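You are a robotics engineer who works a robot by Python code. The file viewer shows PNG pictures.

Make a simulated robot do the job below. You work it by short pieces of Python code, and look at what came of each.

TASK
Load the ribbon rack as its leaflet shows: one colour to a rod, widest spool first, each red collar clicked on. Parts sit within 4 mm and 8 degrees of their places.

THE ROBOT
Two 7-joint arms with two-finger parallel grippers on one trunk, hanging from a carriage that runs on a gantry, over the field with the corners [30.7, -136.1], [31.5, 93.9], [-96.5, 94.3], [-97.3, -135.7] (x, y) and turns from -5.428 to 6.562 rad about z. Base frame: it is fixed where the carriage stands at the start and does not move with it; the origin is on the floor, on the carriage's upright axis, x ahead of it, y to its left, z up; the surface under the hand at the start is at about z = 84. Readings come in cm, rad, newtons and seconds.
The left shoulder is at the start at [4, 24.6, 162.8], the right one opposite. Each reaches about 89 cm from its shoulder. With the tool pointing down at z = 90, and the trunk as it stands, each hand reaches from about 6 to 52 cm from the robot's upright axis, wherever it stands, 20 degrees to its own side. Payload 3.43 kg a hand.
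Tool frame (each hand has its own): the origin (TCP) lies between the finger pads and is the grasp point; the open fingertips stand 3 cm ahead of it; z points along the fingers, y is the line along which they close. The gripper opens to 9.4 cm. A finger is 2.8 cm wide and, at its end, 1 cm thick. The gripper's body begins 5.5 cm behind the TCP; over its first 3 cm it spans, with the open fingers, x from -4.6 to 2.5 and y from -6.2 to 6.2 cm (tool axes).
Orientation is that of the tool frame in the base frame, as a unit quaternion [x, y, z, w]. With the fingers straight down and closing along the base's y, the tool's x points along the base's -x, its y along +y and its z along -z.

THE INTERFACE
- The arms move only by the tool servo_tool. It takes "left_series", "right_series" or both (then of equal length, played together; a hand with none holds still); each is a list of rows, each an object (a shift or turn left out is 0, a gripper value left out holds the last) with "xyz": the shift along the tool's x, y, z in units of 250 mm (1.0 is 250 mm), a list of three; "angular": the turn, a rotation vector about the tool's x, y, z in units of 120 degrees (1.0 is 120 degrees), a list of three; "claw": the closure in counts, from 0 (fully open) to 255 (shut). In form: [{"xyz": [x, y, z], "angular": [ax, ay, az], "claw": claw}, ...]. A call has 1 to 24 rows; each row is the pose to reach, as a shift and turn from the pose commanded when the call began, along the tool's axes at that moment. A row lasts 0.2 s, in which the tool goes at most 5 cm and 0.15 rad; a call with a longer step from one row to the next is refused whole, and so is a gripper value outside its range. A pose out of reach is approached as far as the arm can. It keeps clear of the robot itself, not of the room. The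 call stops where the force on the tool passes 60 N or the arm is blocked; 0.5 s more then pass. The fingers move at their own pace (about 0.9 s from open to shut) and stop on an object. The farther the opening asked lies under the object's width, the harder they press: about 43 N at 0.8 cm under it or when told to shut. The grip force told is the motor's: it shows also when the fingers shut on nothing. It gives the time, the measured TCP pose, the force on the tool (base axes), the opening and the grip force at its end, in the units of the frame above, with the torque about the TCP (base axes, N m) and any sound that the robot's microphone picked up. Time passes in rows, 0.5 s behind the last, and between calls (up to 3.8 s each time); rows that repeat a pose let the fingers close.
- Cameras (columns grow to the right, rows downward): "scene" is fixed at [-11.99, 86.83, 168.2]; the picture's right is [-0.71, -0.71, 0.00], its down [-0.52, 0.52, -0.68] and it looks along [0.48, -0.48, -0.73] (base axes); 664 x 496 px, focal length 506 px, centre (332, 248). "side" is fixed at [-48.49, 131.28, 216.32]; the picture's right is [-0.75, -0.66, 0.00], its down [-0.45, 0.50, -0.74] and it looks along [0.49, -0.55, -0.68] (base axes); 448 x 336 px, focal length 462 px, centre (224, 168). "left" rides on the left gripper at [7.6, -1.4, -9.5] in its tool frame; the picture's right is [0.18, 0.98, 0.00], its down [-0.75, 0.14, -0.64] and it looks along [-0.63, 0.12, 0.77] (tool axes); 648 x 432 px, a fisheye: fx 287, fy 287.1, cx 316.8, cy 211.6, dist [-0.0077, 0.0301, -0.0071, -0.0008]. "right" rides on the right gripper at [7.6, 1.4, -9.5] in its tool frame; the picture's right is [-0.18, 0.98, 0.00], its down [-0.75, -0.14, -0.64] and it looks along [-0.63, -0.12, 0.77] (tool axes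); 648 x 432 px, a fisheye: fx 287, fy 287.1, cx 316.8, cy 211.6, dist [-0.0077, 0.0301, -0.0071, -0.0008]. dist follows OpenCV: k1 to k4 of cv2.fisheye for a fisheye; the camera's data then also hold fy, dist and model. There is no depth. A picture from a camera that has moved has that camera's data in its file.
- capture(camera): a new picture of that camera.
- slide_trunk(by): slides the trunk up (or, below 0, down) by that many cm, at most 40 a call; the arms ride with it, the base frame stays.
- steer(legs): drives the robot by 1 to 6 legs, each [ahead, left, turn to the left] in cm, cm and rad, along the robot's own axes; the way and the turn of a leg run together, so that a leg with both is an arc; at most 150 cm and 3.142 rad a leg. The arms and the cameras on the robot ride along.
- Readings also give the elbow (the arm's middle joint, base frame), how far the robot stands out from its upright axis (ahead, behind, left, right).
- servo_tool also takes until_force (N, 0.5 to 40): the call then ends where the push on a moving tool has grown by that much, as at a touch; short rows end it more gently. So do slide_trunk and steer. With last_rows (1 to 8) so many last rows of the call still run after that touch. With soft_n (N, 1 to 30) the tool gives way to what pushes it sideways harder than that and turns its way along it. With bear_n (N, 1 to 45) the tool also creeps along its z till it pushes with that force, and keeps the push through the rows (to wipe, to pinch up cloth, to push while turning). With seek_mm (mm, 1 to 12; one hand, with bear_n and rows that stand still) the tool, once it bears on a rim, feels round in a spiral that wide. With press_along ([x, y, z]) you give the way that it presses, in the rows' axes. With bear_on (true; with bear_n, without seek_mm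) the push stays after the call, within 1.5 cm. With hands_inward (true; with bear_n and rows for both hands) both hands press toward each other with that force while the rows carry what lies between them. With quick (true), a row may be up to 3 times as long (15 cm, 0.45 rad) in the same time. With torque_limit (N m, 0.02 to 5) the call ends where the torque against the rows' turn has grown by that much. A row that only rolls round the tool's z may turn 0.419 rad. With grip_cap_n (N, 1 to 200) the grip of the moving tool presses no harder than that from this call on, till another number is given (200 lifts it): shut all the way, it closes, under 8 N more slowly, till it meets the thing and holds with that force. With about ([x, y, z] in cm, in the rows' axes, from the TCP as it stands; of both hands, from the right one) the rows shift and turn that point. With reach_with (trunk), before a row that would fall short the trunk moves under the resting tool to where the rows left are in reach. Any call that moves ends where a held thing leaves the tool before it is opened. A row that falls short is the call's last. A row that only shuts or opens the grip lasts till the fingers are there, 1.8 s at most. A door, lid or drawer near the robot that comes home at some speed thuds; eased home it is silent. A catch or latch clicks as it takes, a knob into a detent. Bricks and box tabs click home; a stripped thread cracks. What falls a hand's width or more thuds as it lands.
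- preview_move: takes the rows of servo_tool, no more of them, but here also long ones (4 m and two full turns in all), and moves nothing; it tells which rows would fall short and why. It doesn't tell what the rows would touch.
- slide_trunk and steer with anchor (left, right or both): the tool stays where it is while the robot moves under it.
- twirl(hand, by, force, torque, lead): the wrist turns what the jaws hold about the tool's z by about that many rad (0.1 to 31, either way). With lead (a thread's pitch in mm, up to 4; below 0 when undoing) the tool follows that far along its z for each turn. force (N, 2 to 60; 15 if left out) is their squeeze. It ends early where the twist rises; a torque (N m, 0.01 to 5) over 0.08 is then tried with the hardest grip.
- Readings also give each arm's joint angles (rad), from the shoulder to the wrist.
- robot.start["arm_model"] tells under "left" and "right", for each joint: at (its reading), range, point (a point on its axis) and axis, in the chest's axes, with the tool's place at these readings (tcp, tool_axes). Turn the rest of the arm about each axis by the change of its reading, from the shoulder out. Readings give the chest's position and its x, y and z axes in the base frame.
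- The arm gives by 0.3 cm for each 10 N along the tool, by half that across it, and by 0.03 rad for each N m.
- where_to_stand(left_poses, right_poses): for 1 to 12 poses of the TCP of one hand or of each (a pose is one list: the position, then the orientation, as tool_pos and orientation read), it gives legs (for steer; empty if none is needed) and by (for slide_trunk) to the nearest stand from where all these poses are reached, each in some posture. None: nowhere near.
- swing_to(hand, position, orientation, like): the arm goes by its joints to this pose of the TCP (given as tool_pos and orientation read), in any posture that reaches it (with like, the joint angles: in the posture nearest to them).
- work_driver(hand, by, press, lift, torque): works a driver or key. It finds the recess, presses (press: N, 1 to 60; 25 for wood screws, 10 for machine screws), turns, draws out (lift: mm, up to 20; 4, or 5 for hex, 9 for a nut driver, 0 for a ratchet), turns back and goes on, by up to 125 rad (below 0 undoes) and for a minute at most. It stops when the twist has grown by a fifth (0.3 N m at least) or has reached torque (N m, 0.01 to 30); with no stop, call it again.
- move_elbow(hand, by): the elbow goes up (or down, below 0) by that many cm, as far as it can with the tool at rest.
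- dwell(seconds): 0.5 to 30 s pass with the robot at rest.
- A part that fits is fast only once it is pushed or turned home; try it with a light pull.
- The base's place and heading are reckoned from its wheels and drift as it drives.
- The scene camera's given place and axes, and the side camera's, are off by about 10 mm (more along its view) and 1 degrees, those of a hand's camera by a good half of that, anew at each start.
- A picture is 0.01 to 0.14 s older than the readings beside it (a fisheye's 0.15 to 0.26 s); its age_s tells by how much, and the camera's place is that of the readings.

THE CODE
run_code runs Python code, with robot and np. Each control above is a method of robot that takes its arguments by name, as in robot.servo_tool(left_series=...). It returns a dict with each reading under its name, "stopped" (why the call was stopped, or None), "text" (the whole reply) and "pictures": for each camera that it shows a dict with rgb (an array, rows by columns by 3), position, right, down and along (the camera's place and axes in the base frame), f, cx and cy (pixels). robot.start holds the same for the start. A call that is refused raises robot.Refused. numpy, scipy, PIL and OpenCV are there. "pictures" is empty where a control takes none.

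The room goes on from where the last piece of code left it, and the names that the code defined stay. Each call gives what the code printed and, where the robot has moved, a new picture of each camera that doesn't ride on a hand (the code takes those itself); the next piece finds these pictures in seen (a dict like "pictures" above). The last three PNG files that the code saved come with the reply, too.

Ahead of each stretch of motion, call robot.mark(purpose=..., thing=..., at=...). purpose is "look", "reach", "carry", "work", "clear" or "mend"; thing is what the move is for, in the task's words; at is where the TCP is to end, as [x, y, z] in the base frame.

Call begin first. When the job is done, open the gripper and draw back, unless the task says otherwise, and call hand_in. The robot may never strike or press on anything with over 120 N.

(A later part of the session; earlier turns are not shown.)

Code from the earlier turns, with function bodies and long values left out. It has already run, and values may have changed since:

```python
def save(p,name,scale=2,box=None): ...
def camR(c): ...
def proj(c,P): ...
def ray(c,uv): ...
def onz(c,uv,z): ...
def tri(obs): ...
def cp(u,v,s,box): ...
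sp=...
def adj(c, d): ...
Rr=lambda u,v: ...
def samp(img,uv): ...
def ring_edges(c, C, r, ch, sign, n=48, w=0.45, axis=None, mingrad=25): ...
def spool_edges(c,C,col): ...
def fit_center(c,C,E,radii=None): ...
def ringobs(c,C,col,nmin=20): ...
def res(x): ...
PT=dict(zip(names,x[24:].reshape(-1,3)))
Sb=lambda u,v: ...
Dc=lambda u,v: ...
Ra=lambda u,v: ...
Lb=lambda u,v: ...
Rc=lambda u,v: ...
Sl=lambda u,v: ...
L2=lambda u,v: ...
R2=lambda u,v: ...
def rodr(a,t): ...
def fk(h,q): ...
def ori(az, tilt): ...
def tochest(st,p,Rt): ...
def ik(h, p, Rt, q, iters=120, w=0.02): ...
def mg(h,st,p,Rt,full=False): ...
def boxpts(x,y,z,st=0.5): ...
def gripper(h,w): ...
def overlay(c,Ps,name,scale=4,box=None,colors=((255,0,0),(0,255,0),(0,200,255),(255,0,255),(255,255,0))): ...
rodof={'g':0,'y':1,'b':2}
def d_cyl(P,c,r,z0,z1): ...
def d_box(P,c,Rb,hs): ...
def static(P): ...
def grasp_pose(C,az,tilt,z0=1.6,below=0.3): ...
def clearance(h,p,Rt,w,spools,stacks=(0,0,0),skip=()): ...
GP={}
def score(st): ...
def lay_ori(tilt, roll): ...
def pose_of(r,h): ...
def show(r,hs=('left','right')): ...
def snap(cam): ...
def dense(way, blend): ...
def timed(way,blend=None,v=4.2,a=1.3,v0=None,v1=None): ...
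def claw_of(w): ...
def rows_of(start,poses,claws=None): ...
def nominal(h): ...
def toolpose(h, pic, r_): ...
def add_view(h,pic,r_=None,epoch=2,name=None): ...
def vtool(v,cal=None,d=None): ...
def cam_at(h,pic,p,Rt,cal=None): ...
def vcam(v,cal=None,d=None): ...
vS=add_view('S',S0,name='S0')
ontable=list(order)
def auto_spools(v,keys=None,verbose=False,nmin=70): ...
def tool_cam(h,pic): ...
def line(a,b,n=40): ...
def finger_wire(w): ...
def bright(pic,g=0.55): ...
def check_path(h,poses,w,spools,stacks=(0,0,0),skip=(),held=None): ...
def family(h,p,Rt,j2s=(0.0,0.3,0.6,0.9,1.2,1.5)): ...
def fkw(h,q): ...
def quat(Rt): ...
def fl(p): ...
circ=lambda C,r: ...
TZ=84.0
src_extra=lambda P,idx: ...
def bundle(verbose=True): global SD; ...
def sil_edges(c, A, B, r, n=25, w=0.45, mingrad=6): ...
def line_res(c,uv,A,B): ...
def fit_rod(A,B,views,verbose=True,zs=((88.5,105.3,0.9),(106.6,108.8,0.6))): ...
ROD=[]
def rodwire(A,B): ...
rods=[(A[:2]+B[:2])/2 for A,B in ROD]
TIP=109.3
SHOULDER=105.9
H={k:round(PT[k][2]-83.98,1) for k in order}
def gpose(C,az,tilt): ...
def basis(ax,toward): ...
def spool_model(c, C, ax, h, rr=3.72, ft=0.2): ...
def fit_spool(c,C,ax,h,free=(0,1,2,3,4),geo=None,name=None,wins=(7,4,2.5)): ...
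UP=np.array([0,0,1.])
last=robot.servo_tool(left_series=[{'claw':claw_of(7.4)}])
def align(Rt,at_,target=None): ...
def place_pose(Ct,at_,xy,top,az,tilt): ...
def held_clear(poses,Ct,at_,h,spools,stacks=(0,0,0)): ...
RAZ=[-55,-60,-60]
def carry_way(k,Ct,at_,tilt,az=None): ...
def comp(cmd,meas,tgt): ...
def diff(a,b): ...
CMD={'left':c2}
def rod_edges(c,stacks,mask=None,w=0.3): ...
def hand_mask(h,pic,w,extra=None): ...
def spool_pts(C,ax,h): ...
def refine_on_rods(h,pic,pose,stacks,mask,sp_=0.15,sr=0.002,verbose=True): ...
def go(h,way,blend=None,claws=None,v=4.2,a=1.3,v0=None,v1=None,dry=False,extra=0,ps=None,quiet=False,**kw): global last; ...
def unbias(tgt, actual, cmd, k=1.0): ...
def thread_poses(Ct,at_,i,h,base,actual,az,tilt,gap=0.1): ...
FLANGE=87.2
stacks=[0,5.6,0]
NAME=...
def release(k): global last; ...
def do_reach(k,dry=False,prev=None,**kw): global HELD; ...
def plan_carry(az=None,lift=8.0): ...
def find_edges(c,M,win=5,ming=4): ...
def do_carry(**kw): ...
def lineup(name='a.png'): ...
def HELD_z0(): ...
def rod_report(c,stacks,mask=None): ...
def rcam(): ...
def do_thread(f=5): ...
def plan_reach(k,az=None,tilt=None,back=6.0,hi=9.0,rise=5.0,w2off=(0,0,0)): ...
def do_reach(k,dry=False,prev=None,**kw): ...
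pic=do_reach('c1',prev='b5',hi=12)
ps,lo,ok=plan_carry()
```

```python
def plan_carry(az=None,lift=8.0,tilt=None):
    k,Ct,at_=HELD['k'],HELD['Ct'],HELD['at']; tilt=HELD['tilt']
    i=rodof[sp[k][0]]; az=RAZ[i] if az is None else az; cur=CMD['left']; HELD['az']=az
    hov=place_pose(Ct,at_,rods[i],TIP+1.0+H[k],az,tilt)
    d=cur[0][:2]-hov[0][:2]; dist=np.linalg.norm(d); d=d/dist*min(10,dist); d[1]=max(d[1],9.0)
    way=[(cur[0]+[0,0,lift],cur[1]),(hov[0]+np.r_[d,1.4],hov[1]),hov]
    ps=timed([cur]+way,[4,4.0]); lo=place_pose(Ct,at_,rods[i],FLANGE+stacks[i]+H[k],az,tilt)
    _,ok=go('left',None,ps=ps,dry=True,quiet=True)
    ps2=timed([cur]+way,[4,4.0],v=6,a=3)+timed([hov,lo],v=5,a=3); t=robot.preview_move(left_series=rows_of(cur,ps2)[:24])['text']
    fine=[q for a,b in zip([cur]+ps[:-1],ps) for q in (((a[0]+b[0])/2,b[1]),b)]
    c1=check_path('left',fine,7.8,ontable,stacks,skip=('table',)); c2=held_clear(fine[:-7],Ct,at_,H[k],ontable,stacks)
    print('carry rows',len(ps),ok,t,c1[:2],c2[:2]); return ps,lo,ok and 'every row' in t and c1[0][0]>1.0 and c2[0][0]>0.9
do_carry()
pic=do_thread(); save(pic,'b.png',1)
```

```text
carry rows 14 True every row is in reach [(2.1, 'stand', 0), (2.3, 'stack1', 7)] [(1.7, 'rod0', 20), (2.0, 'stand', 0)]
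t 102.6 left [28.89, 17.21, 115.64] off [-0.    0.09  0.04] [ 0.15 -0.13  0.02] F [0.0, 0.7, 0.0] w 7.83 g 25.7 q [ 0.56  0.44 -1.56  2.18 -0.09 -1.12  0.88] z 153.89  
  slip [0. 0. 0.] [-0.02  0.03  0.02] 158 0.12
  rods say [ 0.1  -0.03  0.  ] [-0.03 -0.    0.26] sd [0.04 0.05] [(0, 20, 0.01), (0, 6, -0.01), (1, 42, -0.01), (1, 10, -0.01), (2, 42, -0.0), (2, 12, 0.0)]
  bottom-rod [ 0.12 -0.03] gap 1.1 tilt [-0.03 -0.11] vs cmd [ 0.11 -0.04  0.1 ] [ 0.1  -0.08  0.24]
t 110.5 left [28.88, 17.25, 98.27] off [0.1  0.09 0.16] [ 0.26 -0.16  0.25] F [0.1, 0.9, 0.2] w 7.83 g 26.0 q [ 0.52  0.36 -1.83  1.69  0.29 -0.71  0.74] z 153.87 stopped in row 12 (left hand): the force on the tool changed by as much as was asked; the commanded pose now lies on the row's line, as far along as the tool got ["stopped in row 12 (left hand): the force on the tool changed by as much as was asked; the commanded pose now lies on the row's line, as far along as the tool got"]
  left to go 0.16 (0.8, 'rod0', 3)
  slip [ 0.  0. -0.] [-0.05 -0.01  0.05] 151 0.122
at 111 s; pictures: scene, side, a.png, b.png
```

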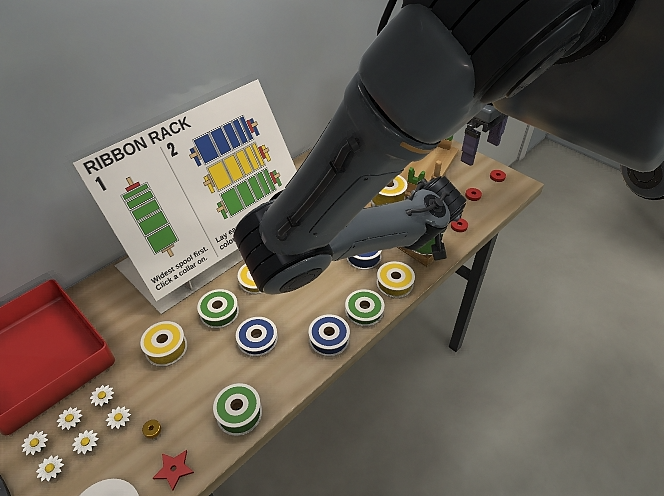

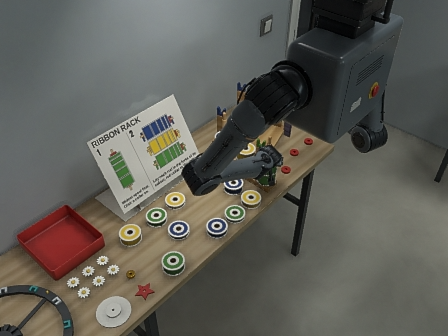

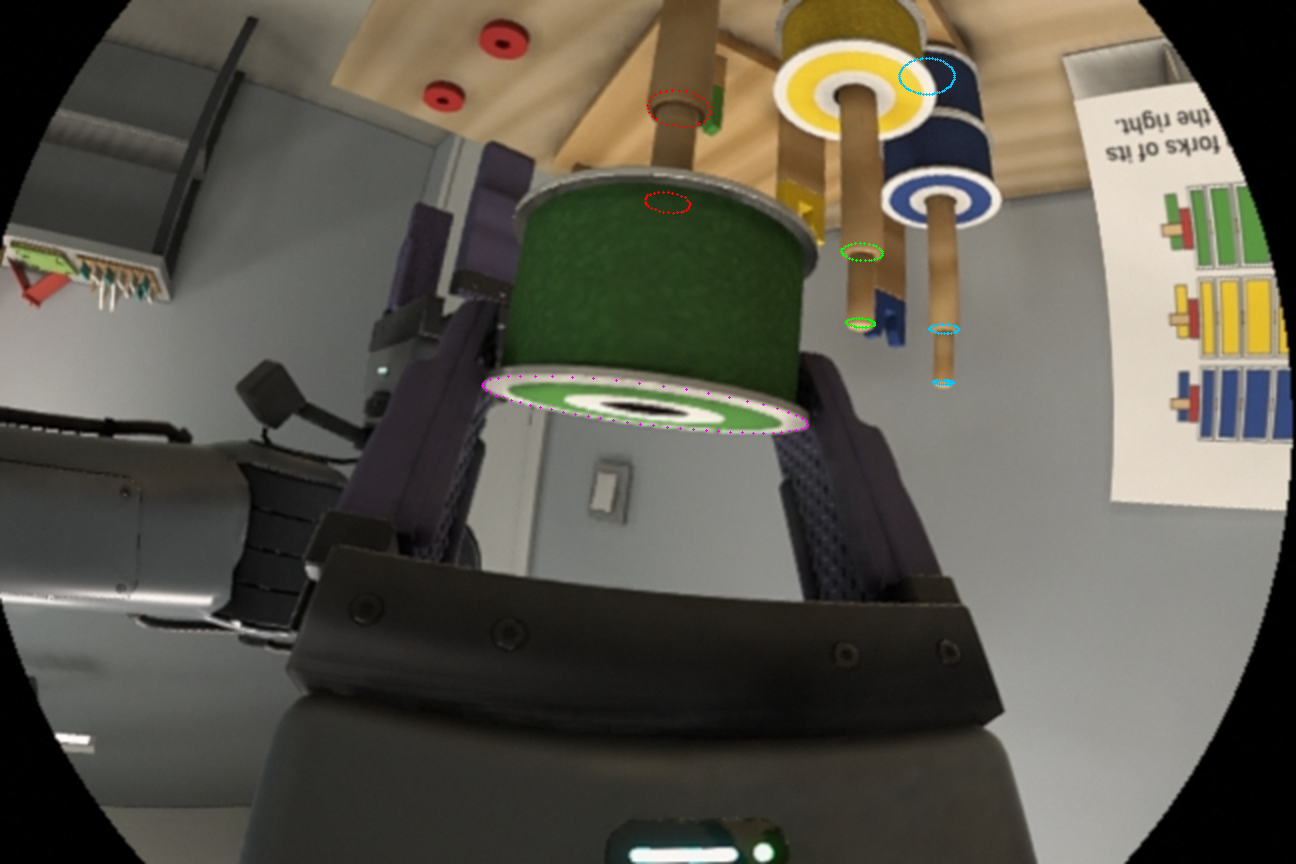

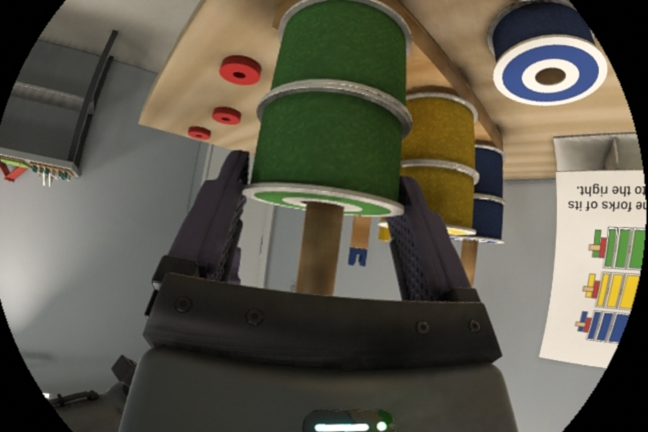

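```python
print(last['left_elbow'])
ps=do_reach('a5',dry=True,az=-40)
pic=do_reach('a5',prev='c1',az=-40); save(pic,'c.png',1); print(last['left_elbow'])
do_carry(); print(last['left_elbow'])
pic=do_thread(); save(pic,'b.png',1); print(last['left_elbow'])
for az in (-45,-25,-5): ps=do_reach('c5',dry=True,az=az)
```

```text
[21.56, 62.0, 124.78]
a5 rows 21 ok True clear [(1.1, 'rod0', 0), (1.5, 'rod0', 1)] [(3.2, 'stack0', 0)] own 0.72
a5 rows 21 ok True clear [(1.1, 'rod0', 0), (1.5, 'rod0', 1)] [(3.2, 'stack0', 0)] own 0.72
t 116.6 left [27.51, 70.62, 88.07] off [ 0.02 -0.09 -0.17] [-0.19  0.13 -0.1 ] F [0.3, 0.1, 0.1] w 7.81 g 25.6 q [ 0.36  1.07 -1.95  1.22  0.67  0.28  1.12] z 153.85  
  in tool [-0.06  0.05 -0.14] tilt [-0.02 -0.2 ] 145 0.158
[11.94, 80.91, 135.81]
carry rows 19 True every row is in reach [(3.1, 'rod0', 33), (3.1, 'rod0', 34)] [(2.0, 'rod0', 30), (3.5, 'rod0', 29)]
t 120.9 left [28.73, 17.12, 114.28] off [-0.12 -0.06 -0.14] [0.17 0.02 0.06] F [0.0, -0.6, -0.2] w 7.81 g 25.6 q [ 0.73  0.43 -1.74  2.15 -0.04 -1.08  1.02] z 153.88  
  slip [0.01 0.   0.01] [-0.04  0.05  0.04] 149 0.144
  rods say [ 0.12 -0.16 -0.  ] [-0.04 -0.01  0.19] sd [0.04 0.04] [(0, 30, -0.0), (0, 8, -0.01), (1, 42, 0.0), (1, 10, 0.0), (2, 42, -0.0), (2, 12, -0.0)]
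  bottom-rod [ 0.04 -0.3 ] gap 0.85 tilt [ 0.05 -0.17] vs cmd [ 0.04 -0.31 -0.13] [ 0.15 -0.02  0.16]
[27.03, 63.72, 129.43]
t 126.6 left [28.84, 17.43, 101.38] off [ 0.04 -0.07 -0.2 ] [0.27 0.06 0.03] F [0.3, -0.4, 0.2] w 7.81 g 25.3 q [ 0.68  0.36 -1.97  1.8   0.29 -0.8   0.89] z 153.93  
  left to go -0.20 (1.1, 'rod0', 3)
  slip [-0.    0.    0.01] [-0.05  0.    0.05] 144 0.107
[25.99, 61.61, 127.67]
c5 rows 23 ok True clear [(1.4, 'rod0', 0), (1.7, 'rod0', 1)] [(3.0, 'stack0', 0)] own 0.72
c5 rows 23 ok True clear [(1.4, 'rod0', 0), (1.7, 'rod0', 1)] [(3.0, 'stack0', 0)] own 0.72
c5 rows 23 ok True clear [(1.4, 'rod0', 0), (1.7, 'rod0', 1)] [(2.9, 'stack0', 0)] own 0.72
at 127 s; pictures: scene, side, c.png, a.png, b.png
```

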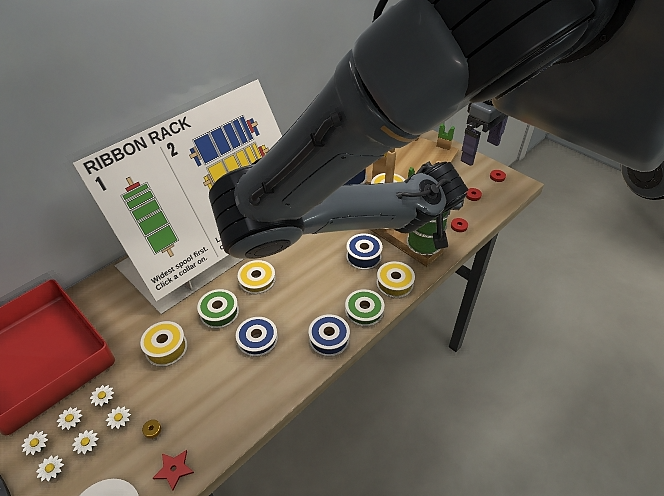

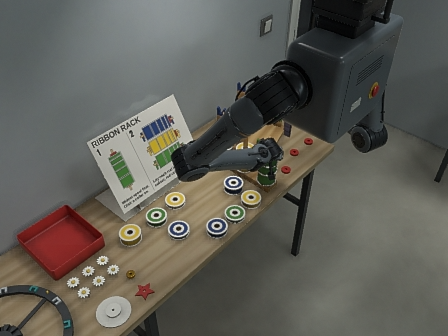

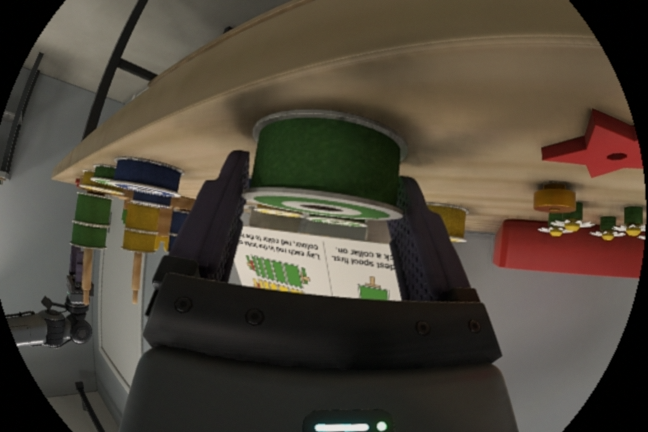

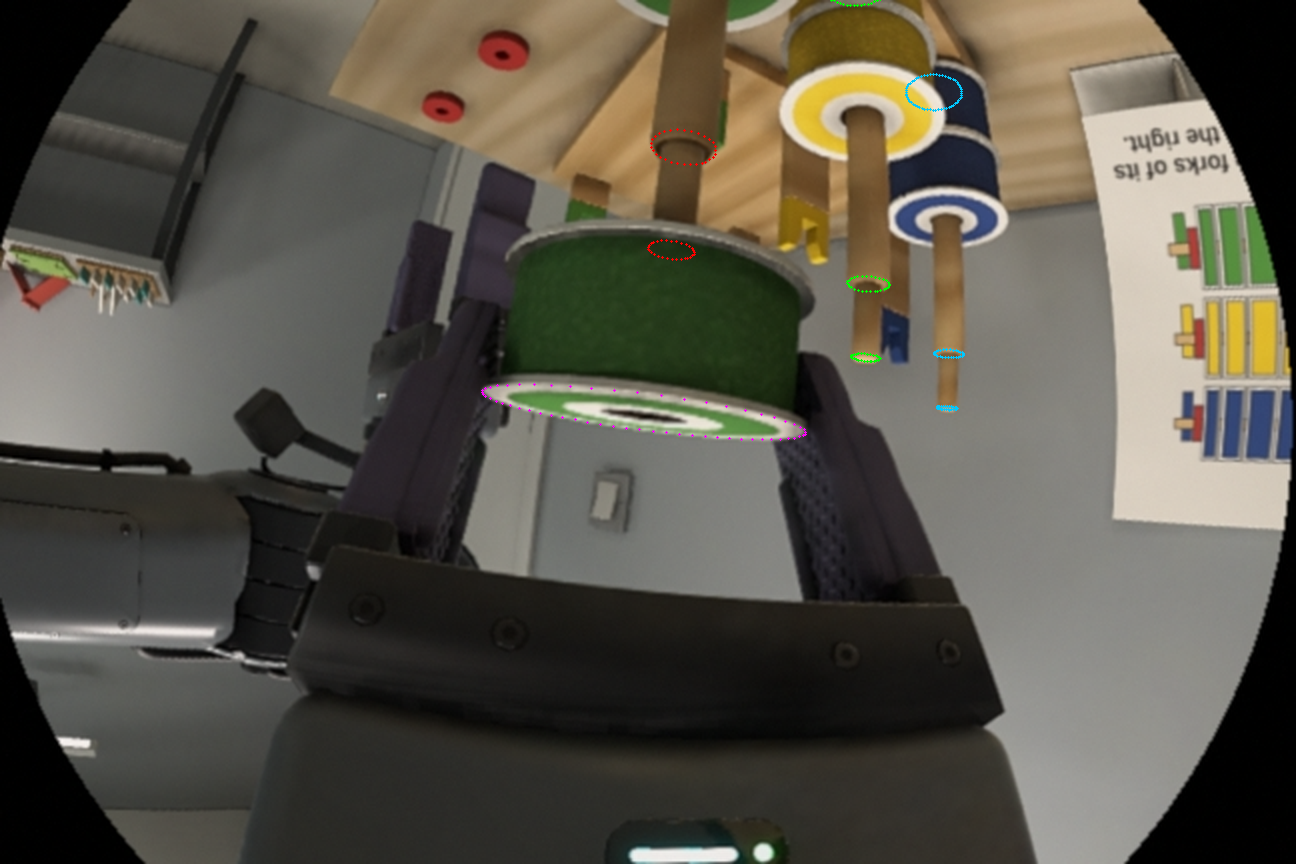

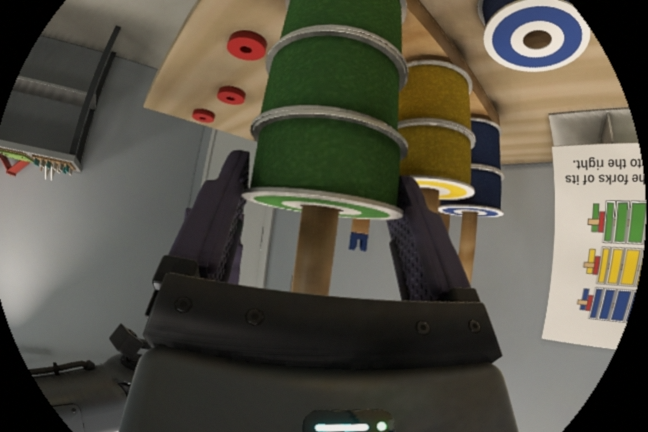

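```python
CMD['left']=(CMD['left'][0]+[0,-0.07,-0.17],CMD['left'][1])
pic=do_reach('c5',prev='a5',az=-25); save(pic,'c.png',1); print(last['left_elbow'])
do_carry(); print(last['left_elbow'])
pic=do_thread(); save(pic,'b.png',1); print(last['left_elbow'])
for az in (-50,-45): ps=do_reach('b1',dry=True,az=az,hi=16)
```

```text
c5 rows 23 ok True clear [(1.4, 'rod0', 0), (1.7, 'rod0', 1)] [(2.8, 'stack0', 0)] own 0.72
t 133.3 left [48.02, 72.34, 88.3] off [-0.02  0.21  0.06] [-0.12 -0.17 -0.17] F [-0.5, -0.5, 0.1] w 7.88 g 25.4 q [ 0.66  0.85 -1.98  0.9   0.46  0.19  1.5 ] z 153.89  
  in tool [0.07 0.05 0.02] tilt [ 0.25 -0.17] 147 0.13
[20.15, 76.14, 133.5]
carry rows 20 True every row is in reach [(3.1, 'rod1', 35), (3.2, 'rod1', 34)] [(1.8, 'rod1', 32), (3.1, 'rod1', 31)]
t 137.8 left [40.38, 17.22, 114.67] off [-0.02  0.04  0.05] [ 0.26  0.12 -0.19] F [0.7, -0.2, -0.4] w 7.88 g 25.0 q [ 1.18  0.38 -1.86  1.94 -0.35 -0.68  1.51] z 153.98  
  slip [-0.01  0.01  0.02] [ 0.01  0.06 -0.01] 147 0.16
  rods say [-0.05 -0.07  0.  ] [ 0.02 -0.02  0.12] sd [0.02 0.02] [(0, 6, -0.01), (1, 14, -0.0), (1, 8, 0.01), (2, 36, -0.01), (2, 12, 0.0)]
  bottom-rod [-0.09 -0.03] gap 1.13 tilt [ 0.14 -0.16] vs cmd [-0.09 -0.03  0.14] [ 0.2   0.1  -0.04]
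[35.76, 62.41, 140.65]
t 143.6 left [40.45, 17.3, 101.63] off [-0.03  0.07  0.12] [ 0.24  0.07 -0.36] F [-1.3, 1.1, 2.7] w 7.88 g 25.4 q [ 1.    0.29 -2.05  1.6   0.   -0.53  1.28] z 153.92  
  left to go 0.12 (0.9, 'rod1', 3)
  slip [ 0.01 -0.   -0.01] [-0.03  0.    0.03] 135 0.15
[33.21, 59.16, 134.7]
b1 rows 12 ok True clear [(0.8, 'stack0', 2), (0.9, 'stack0', 0)] [(1.5, 'stack0', 0)] own 0.72
b1 rows 12 ok True clear [(0.9, 'stack0', 0), (0.9, 'stack0', 1)] [(1.6, 'stand', 16)] own 0.72
at 144 s; pictures: scene, side, c.png, a.png, b.png
```

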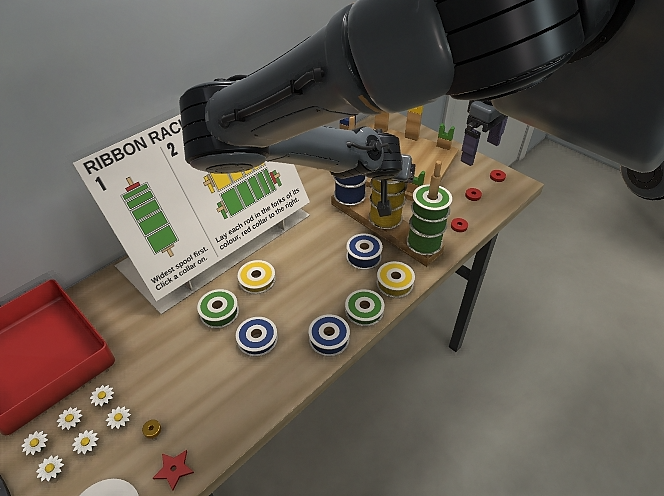

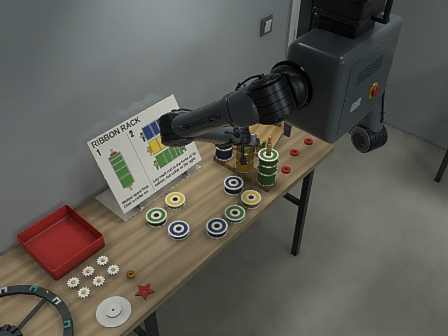

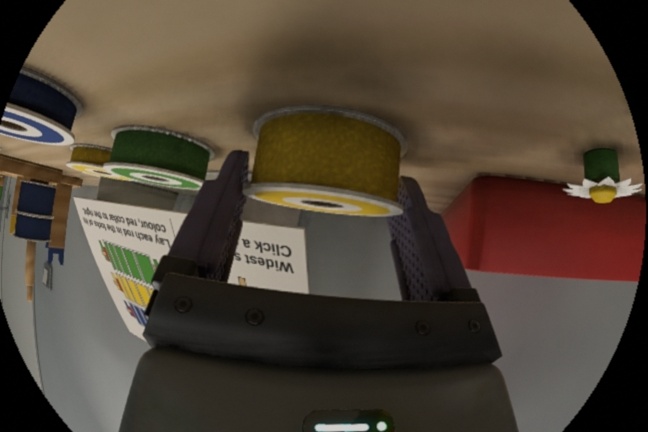

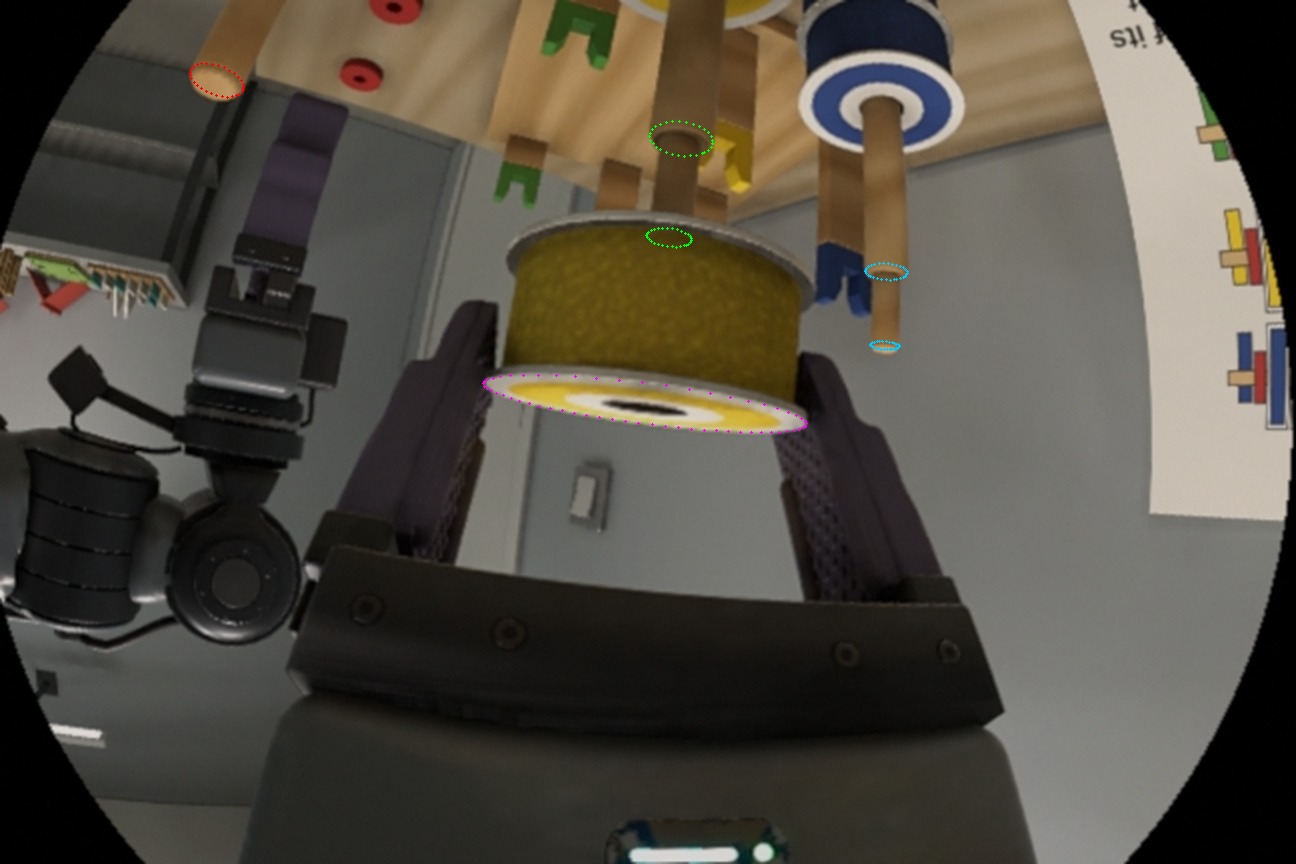

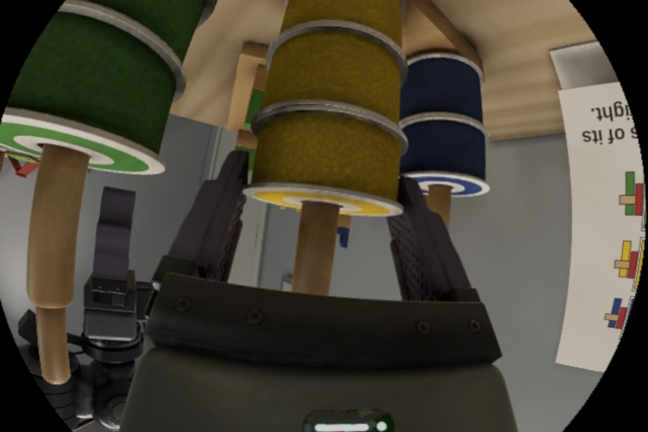

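```python
pic=do_reach('b1',prev='c5',az=-45,hi=16); save(pic,'c.png',1); print(last['left_elbow'])
do_carry(); print(last['left_elbow'])
pic=do_thread(); save(pic,'b.png',1); print(last['left_elbow'])
for k,az,hi in (('a3',-60,10),('c4',-35,9),('a1',-60,14)): ps=do_reach(k,dry=True,az=az,hi=hi)
for i in range(3):
    for az in (-50,-60,-70):
        for top in (103.2,105.1):
            p,Rt=gpose(np.r_[rods[i],top],az,35); st_=[top-FLANGE]*3; st_[i]=0; print(i,az,top,clearance('left',p,Rt,9.4,[],st_),end=' | ')
        print()
```

```text
b1 rows 12 ok True clear [(0.9, 'stack0', 0), (0.9, 'stack0', 1)] [(1.6, 'stand', 16)] own 0.72
t 147.9 left [37.28, 27.64, 88.32] off [-0.05  0.1   0.08] [-0.18 -0.17 -0.24] F [-0.1, -0.5, 0.4] w 7.68 g 21.0 q [ 0.7   0.35 -2.13  1.33  0.4  -0.47  1.18] z 153.97  
  in tool [0.07 0.05 0.04] tilt [ 0.28 -0.05] 147 0.217
[26.17, 61.75, 127.81]
carry rows 13 True every row is in reach [(2.2, 'a1', 0), (2.5, 'stack1', 9)] [(1.8, 'stack1', 10), (2.0, 'rod2', 18)]
t 151.0 left [51.84, 17.17, 114.67] off [-0.07  0.02  0.04] [ 0.05 -0.25 -0.08] F [0.4, -0.3, -0.3] w 7.68 g 20.6 q [ 1.24  0.33 -1.8   1.62 -0.4  -0.4   1.48] z 153.98  
  slip [ 0.01  0.   -0.01] [ 0.05 -0.05 -0.05] 156 0.207
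  rods say [-0.13 -0.11  0.  ] [-0.01 -0.01 -0.01] sd [0.02 0.02] [(1, 6, -0.0), (2, 16, -0.01), (2, 6, 0.01)]
  bottom-rod [-0.16 -0.07] gap 1.06 tilt [-0.39 -0.05] vs cmd [-0.19 -0.09  0.05] [ 0.08 -0.31 -0.04]
[37.21, 60.74, 142.62]
t 156.6 left [52.09, 17.19, 101.63] off [-0.01 -0.04  0.03] [ 0.12 -0.01  0.06] F [0.2, 0.7, 1.1] w 7.68 g 21.0 q [ 1.04  0.2  -1.92  1.27 -0.16 -0.25  1.31] z 153.76  
  left to go 0.03 (0.8, 'rod2', 3)
  slip [-0.01  0.    0.01] [ 0.03  0.02 -0.03] 141 0.239
[34.42, 56.46, 136.15]
a3 rows 18 ok True clear [(1.0, 'stack1', 2), (1.1, 'rod2', 0)] [(1.6, 'stack1', 0)] own 0.72
c4 rows 19 ok True clear [(1.0, 'stack1', 2), (1.1, 'rod2', 0)] [(1.6, 'stack1', 0)] own 0.72
a1 rows 16 ok True clear [(1.0, 'rod1', 8), (1.0, 'stack1', 2)] [(1.0, 'rod1', 3)] own 0.72
0 -50 103.2 (np.float64(1.1339115308747438), 'rod0') | 0 -50 105.1 (np.float64(2.2588116289579196), 'stack1') | 
0 -60 103.2 (np.float64(1.1339115308747438), 'rod0') | 0 -60 105.1 (np.float64(1.7010318729736018), 'stack1') | 
0 -70 103.2 (np.float64(1.1339115308747423), 'rod0') | 0 -70 105.1 (np.float64(1.476297596840554), 'stack1') | 
1 -50 103.2 (np.float64(1.1339115308747434), 'rod1') | 1 -50 105.1 (np.float64(1.729534032959445), 'stack0') | 
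1 -60 103.2 (np.float64(1.1339115308747425), 'rod1') | 1 -60 105.1 (np.float64(1.1984706705425843), 'stack0') | 
1 -70 103.2 (np.float64(0.9548994470906411), 'stack0') | 1 -70 105.1 (np.float64(0.9548994470906411), 'stack0') | 
2 -50 103.2 (np.float64(1.1339115308747434), 'rod2') | 2 -50 105.1 (np.float64(1.7341353739836858), 'stack1') | 
2 -60 103.2 (np.float64(1.1339115308747425), 'rod2') | 2 -60 105.1 (np.float64(1.2071986174755465), 'stack1') | 
2 -70 103.2 (np.float64(0.9684636139792308), 'stack1') | 2 -70 105.1 (np.float64(0.9684636139792308), 'stack1') |
at 157 s; pictures: scene, side, c.png, a.png, b.png
```

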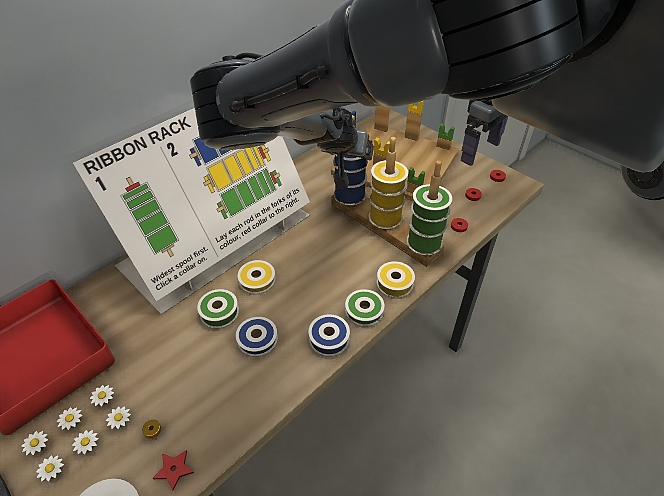

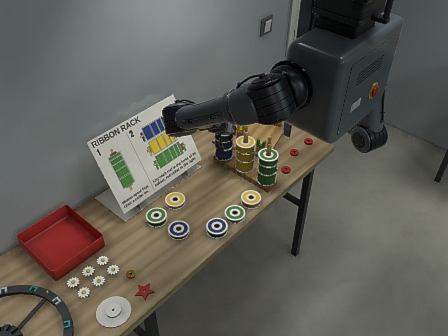

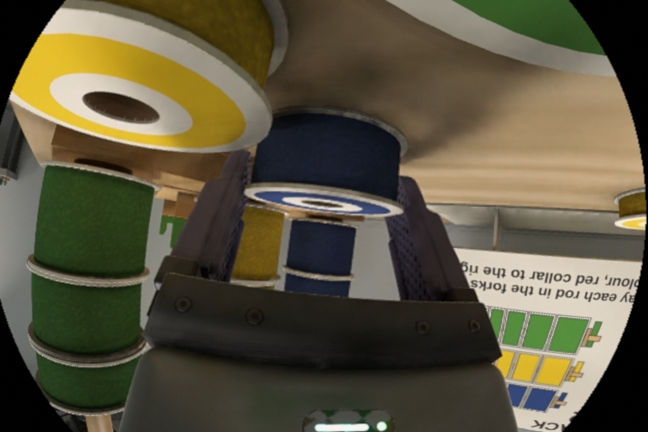

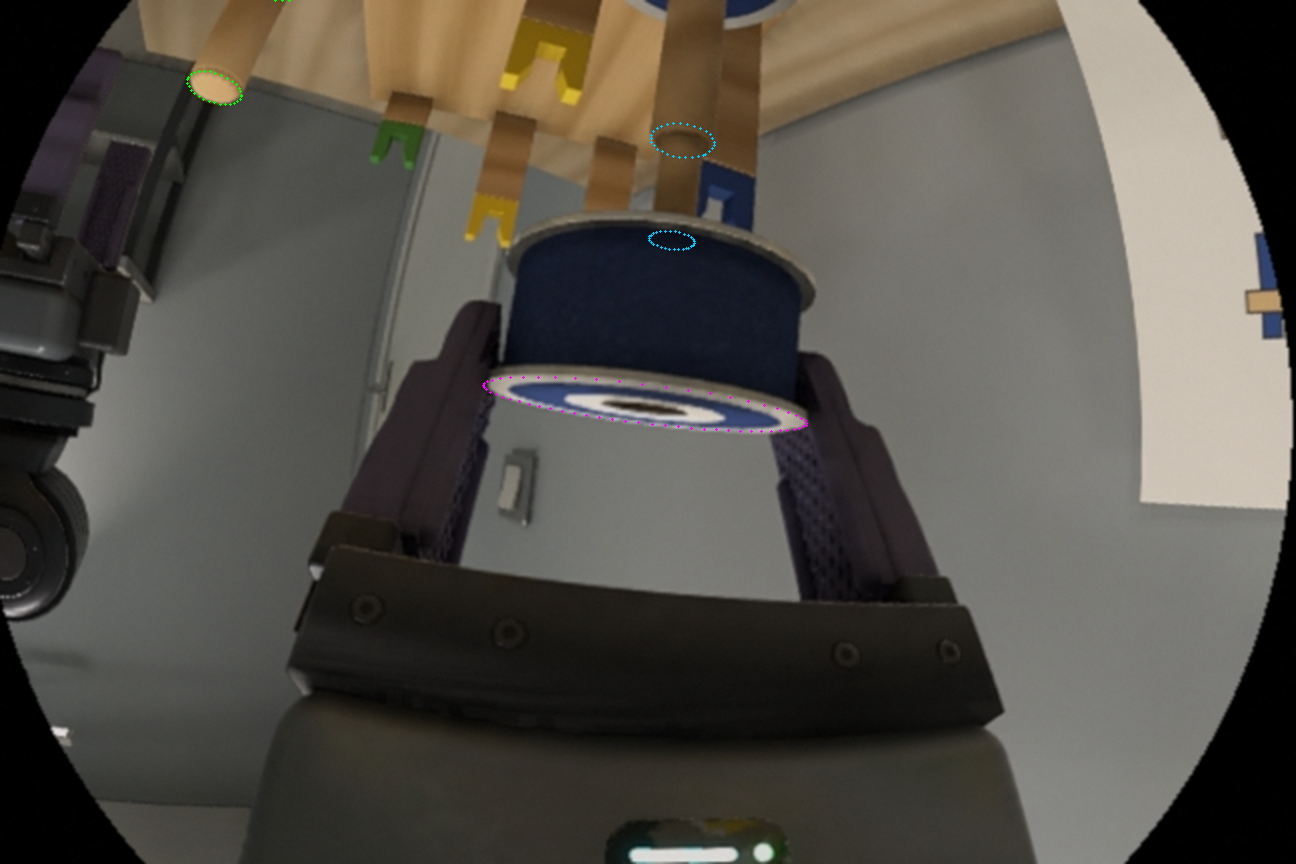

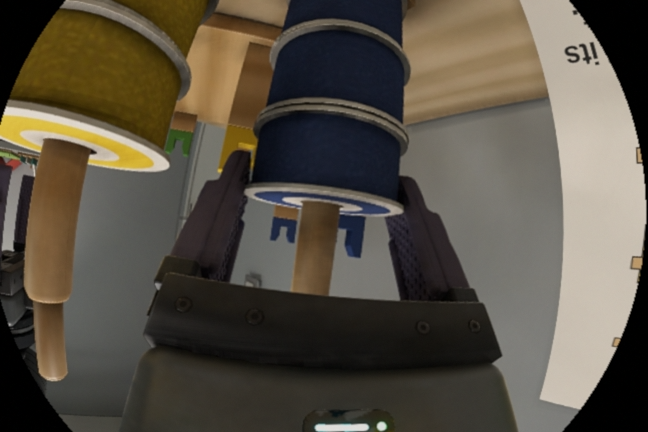

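```python
def gpose(C,az,tilt):
    Rt=ori(az,tilt); p=np.array(C,float)-[0,0,0.2]-Rt[:,2]*1.5
    low=p[2]-3*np.cos(np.deg2rad(tilt))-1.4*np.sin(np.deg2rad(tilt))
    if low<TZ+0.25: p[2]+=TZ+0.25-low
    return p,Rt
CMD['left']=(CMD['left'][0]+[-0.03,0.03,0.05],CMD['left'][1])
pic=do_reach('a3',prev='b1',az=-60,hi=10); save(pic,'c.png',1); print(last['left_elbow'])
do_carry(az=-55); print(last['left_elbow'])
pic=do_thread(); save(pic,'b.png',1); print(last['left_elbow'])
ps=do_reach('c4',dry=True)
```

```text
a3 rows 18 ok True clear [(1.0, 'stack1', 2), (1.1, 'stack1', 0)] [(1.7, 'stack1', 0)] own 0.72
t 162.3 left [27.63, 48.64, 87.62] off [-0.01 -0.03  0.02] [ 0.09  0.   -0.1 ] F [1.3, 0.3, 0.2] w 7.88 g 25.5 q [ 0.68  0.86 -2.14  1.59  0.27 -0.17  0.83] z 153.75  
  in tool [-0.    0.05 -0.  ] tilt [-0.09  0.23] 148 0.178
[19.88, 76.72, 134.15]
carry rows 17 True every row is in reach [(2.6, 'a2', 0), (2.7, 'a2', 1)] [(1.6, 'rod2', 26), (2.1, 'a2', 0)]
t 166.0 left [51.84, 16.96, 113.81] off [-0.1   0.01 -0.12] [ 0.    0.23 -0.22] F [0.9, 1.1, 0.1] w 7.88 g 25.7 q [ 1.23  0.23 -1.71  1.53 -0.7  -0.44  1.65] z 154.13  
  slip [ 0.02  0.   -0.01] [ 0.05  0.04 -0.03] 147 0.206
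  rods say [-0.16  0.14  0.  ] [ 0.01 -0.02 -0.01] sd [0.02 0.03] [(1, 6, 0.01), (2, 16, -0.0)]
  bottom-rod [-0.21  0.19] gap 0.91 tilt [ 0.2  -0.04] vs cmd [-0.18  0.17 -0.09] [ 0.11  0.19 -0.25]
[37.61, 57.26, 142.36]
t 168.6 left [51.99, 16.83, 109.76] off [-0.14  0.08  5.32] [ 0.11 -0.47 -0.01] F [0.8, 0.1, 0.9] w 7.88 g 25.5 q [ 1.18  0.2  -1.76  1.45 -0.6  -0.44  1.59] z 153.77 stopped in row 5 (left hand): the force on the tool changed by as much as was asked; the commanded pose now lies on the row's line, as far along as the tool got ["stopped in row 5 (left hand): the force on the tool changed by as much as was asked; the commanded pose now lies on the row's line, as far along as the tool got"]
  left to go 5.32 (1.1, 'rod2', 3)
  slip [-0.  0.  0.] [-0.01  0.04  0.01] 147 0.205
Traceback (most recent call last):
  File "code48", line 10, in <module>
    pic=do_thread(); save(pic,'b.png',1); print(last['left_elbow'])
  File "code41", line 12, in do_thread
    assert left<0.45,'not seated'
           ^^^^^^^^^
AssertionError: not seated
at 169 s; pictures: scene, side, c.png, a.png
```

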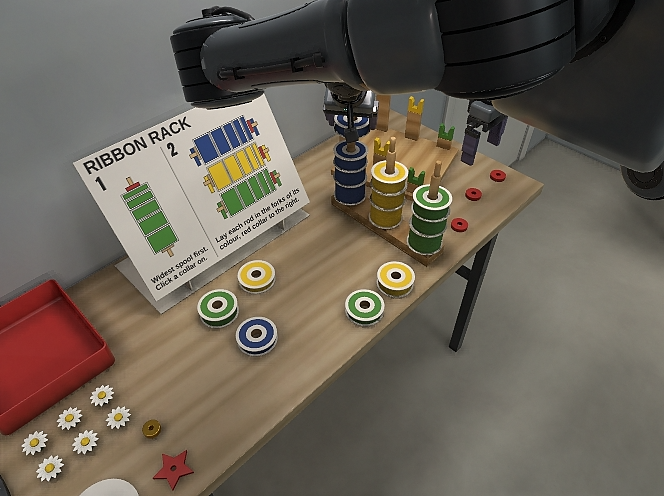

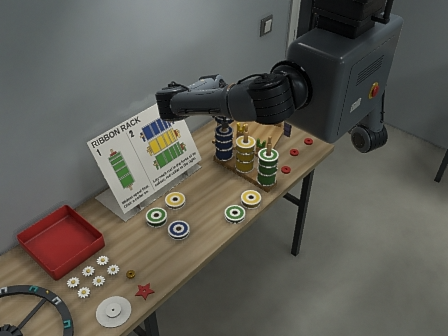

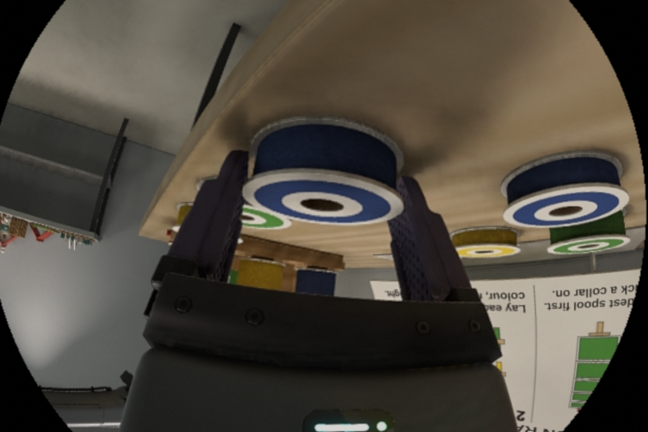

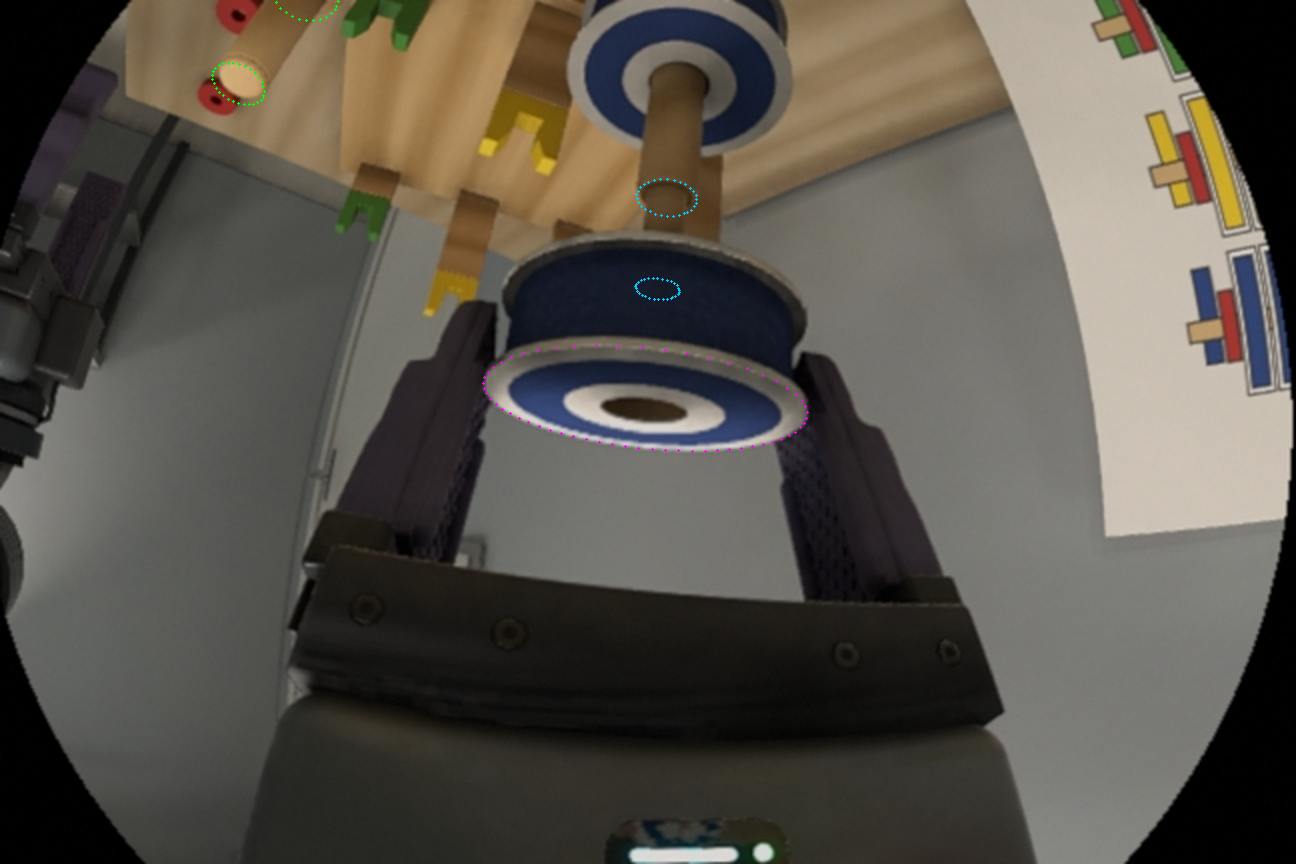

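```python
pic=snap('left'); Ct,at_,info=fit_spool(tool_cam('left',pic),HELD['Ct'],HELD['at'],2.6); tp=toolpose('left',pic,last)
C=tp[0]+tp[1]@Ct; ax=tp[1]@at_; print('as read: top',C,'rod',rods[2],'tilt',np.rad2deg(ax[:2]))
c=cam_at('left',pic,*tp); mask=hand_mask('left',pic,7.8,spool_pts(Ct,at_,2.6))
print(*rod_report(c,stacks,mask),sep='\n'); print('right cam',*rod_report(rcam(),stacks),sep='\n')
TIP=109.35
def rodwire(A,B): 
    at=lambda z: A+(B-A)*(z-A[2])/(B[2]-A[2])
    return np.vstack([circ(at(TIP),0.5)[::2],circ(at(SHOULDER),0.9)[::2]])
overlay(c,[rodwire(*r_) for r_ in ROD]+[circ(C,1.05)[::2]],'a.png',2)
overlay(c,[rodwire(*r_) for r_ in ROD]+[circ(C,1.05)[::2]],'b.png',10,(270,160,380,240))
Sn=dict(vcam(vS)); Sn['rgb']=seen['scene']['rgb']; print('scene',*rod_report(Sn,stacks),sep='\n'); overlay(Sn,[rodwire(*r_) for r_ in ROD],'c.png',8,(325,95,465,225))
```

```text
as read: top [ 52.58  16.13 108.76] rod [52.47 16.27] tilt [-0.5  -0.02]
rod1 r0.9 n8 off 0.06 along [ 0.97 -0.24]
rod1 r0.6 n12 off 0.06 along [ 0.97 -0.24]
rod2 r0.9 n10 off 0.12 along [0.73 0.68]
right cam
rod0 r0.9 n6 off -0.02 along [-0.94  0.33]
rod1 r0.9 n22 off -0.03 along [-0.71  0.71]
rod1 r0.6 n12 off -0.02 along [-0.71  0.71]
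rod2 r0.9 n20 off -0.11 along [-0.52  0.86]
scene
rod0 r0.9 n22 off -0.03 along [0.86 0.51]
rod0 r0.6 n12 off -0.04 along [0.86 0.51]
rod1 r0.9 n22 off -0.00 along [0.8 0.6]
rod1 r0.6 n10 off 0.02 along [0.8 0.6]
rod2 r0.9 n6 off -0.03 along [0.74 0.67]
at 169 s; pictures: a.png, b.png, c.png
```

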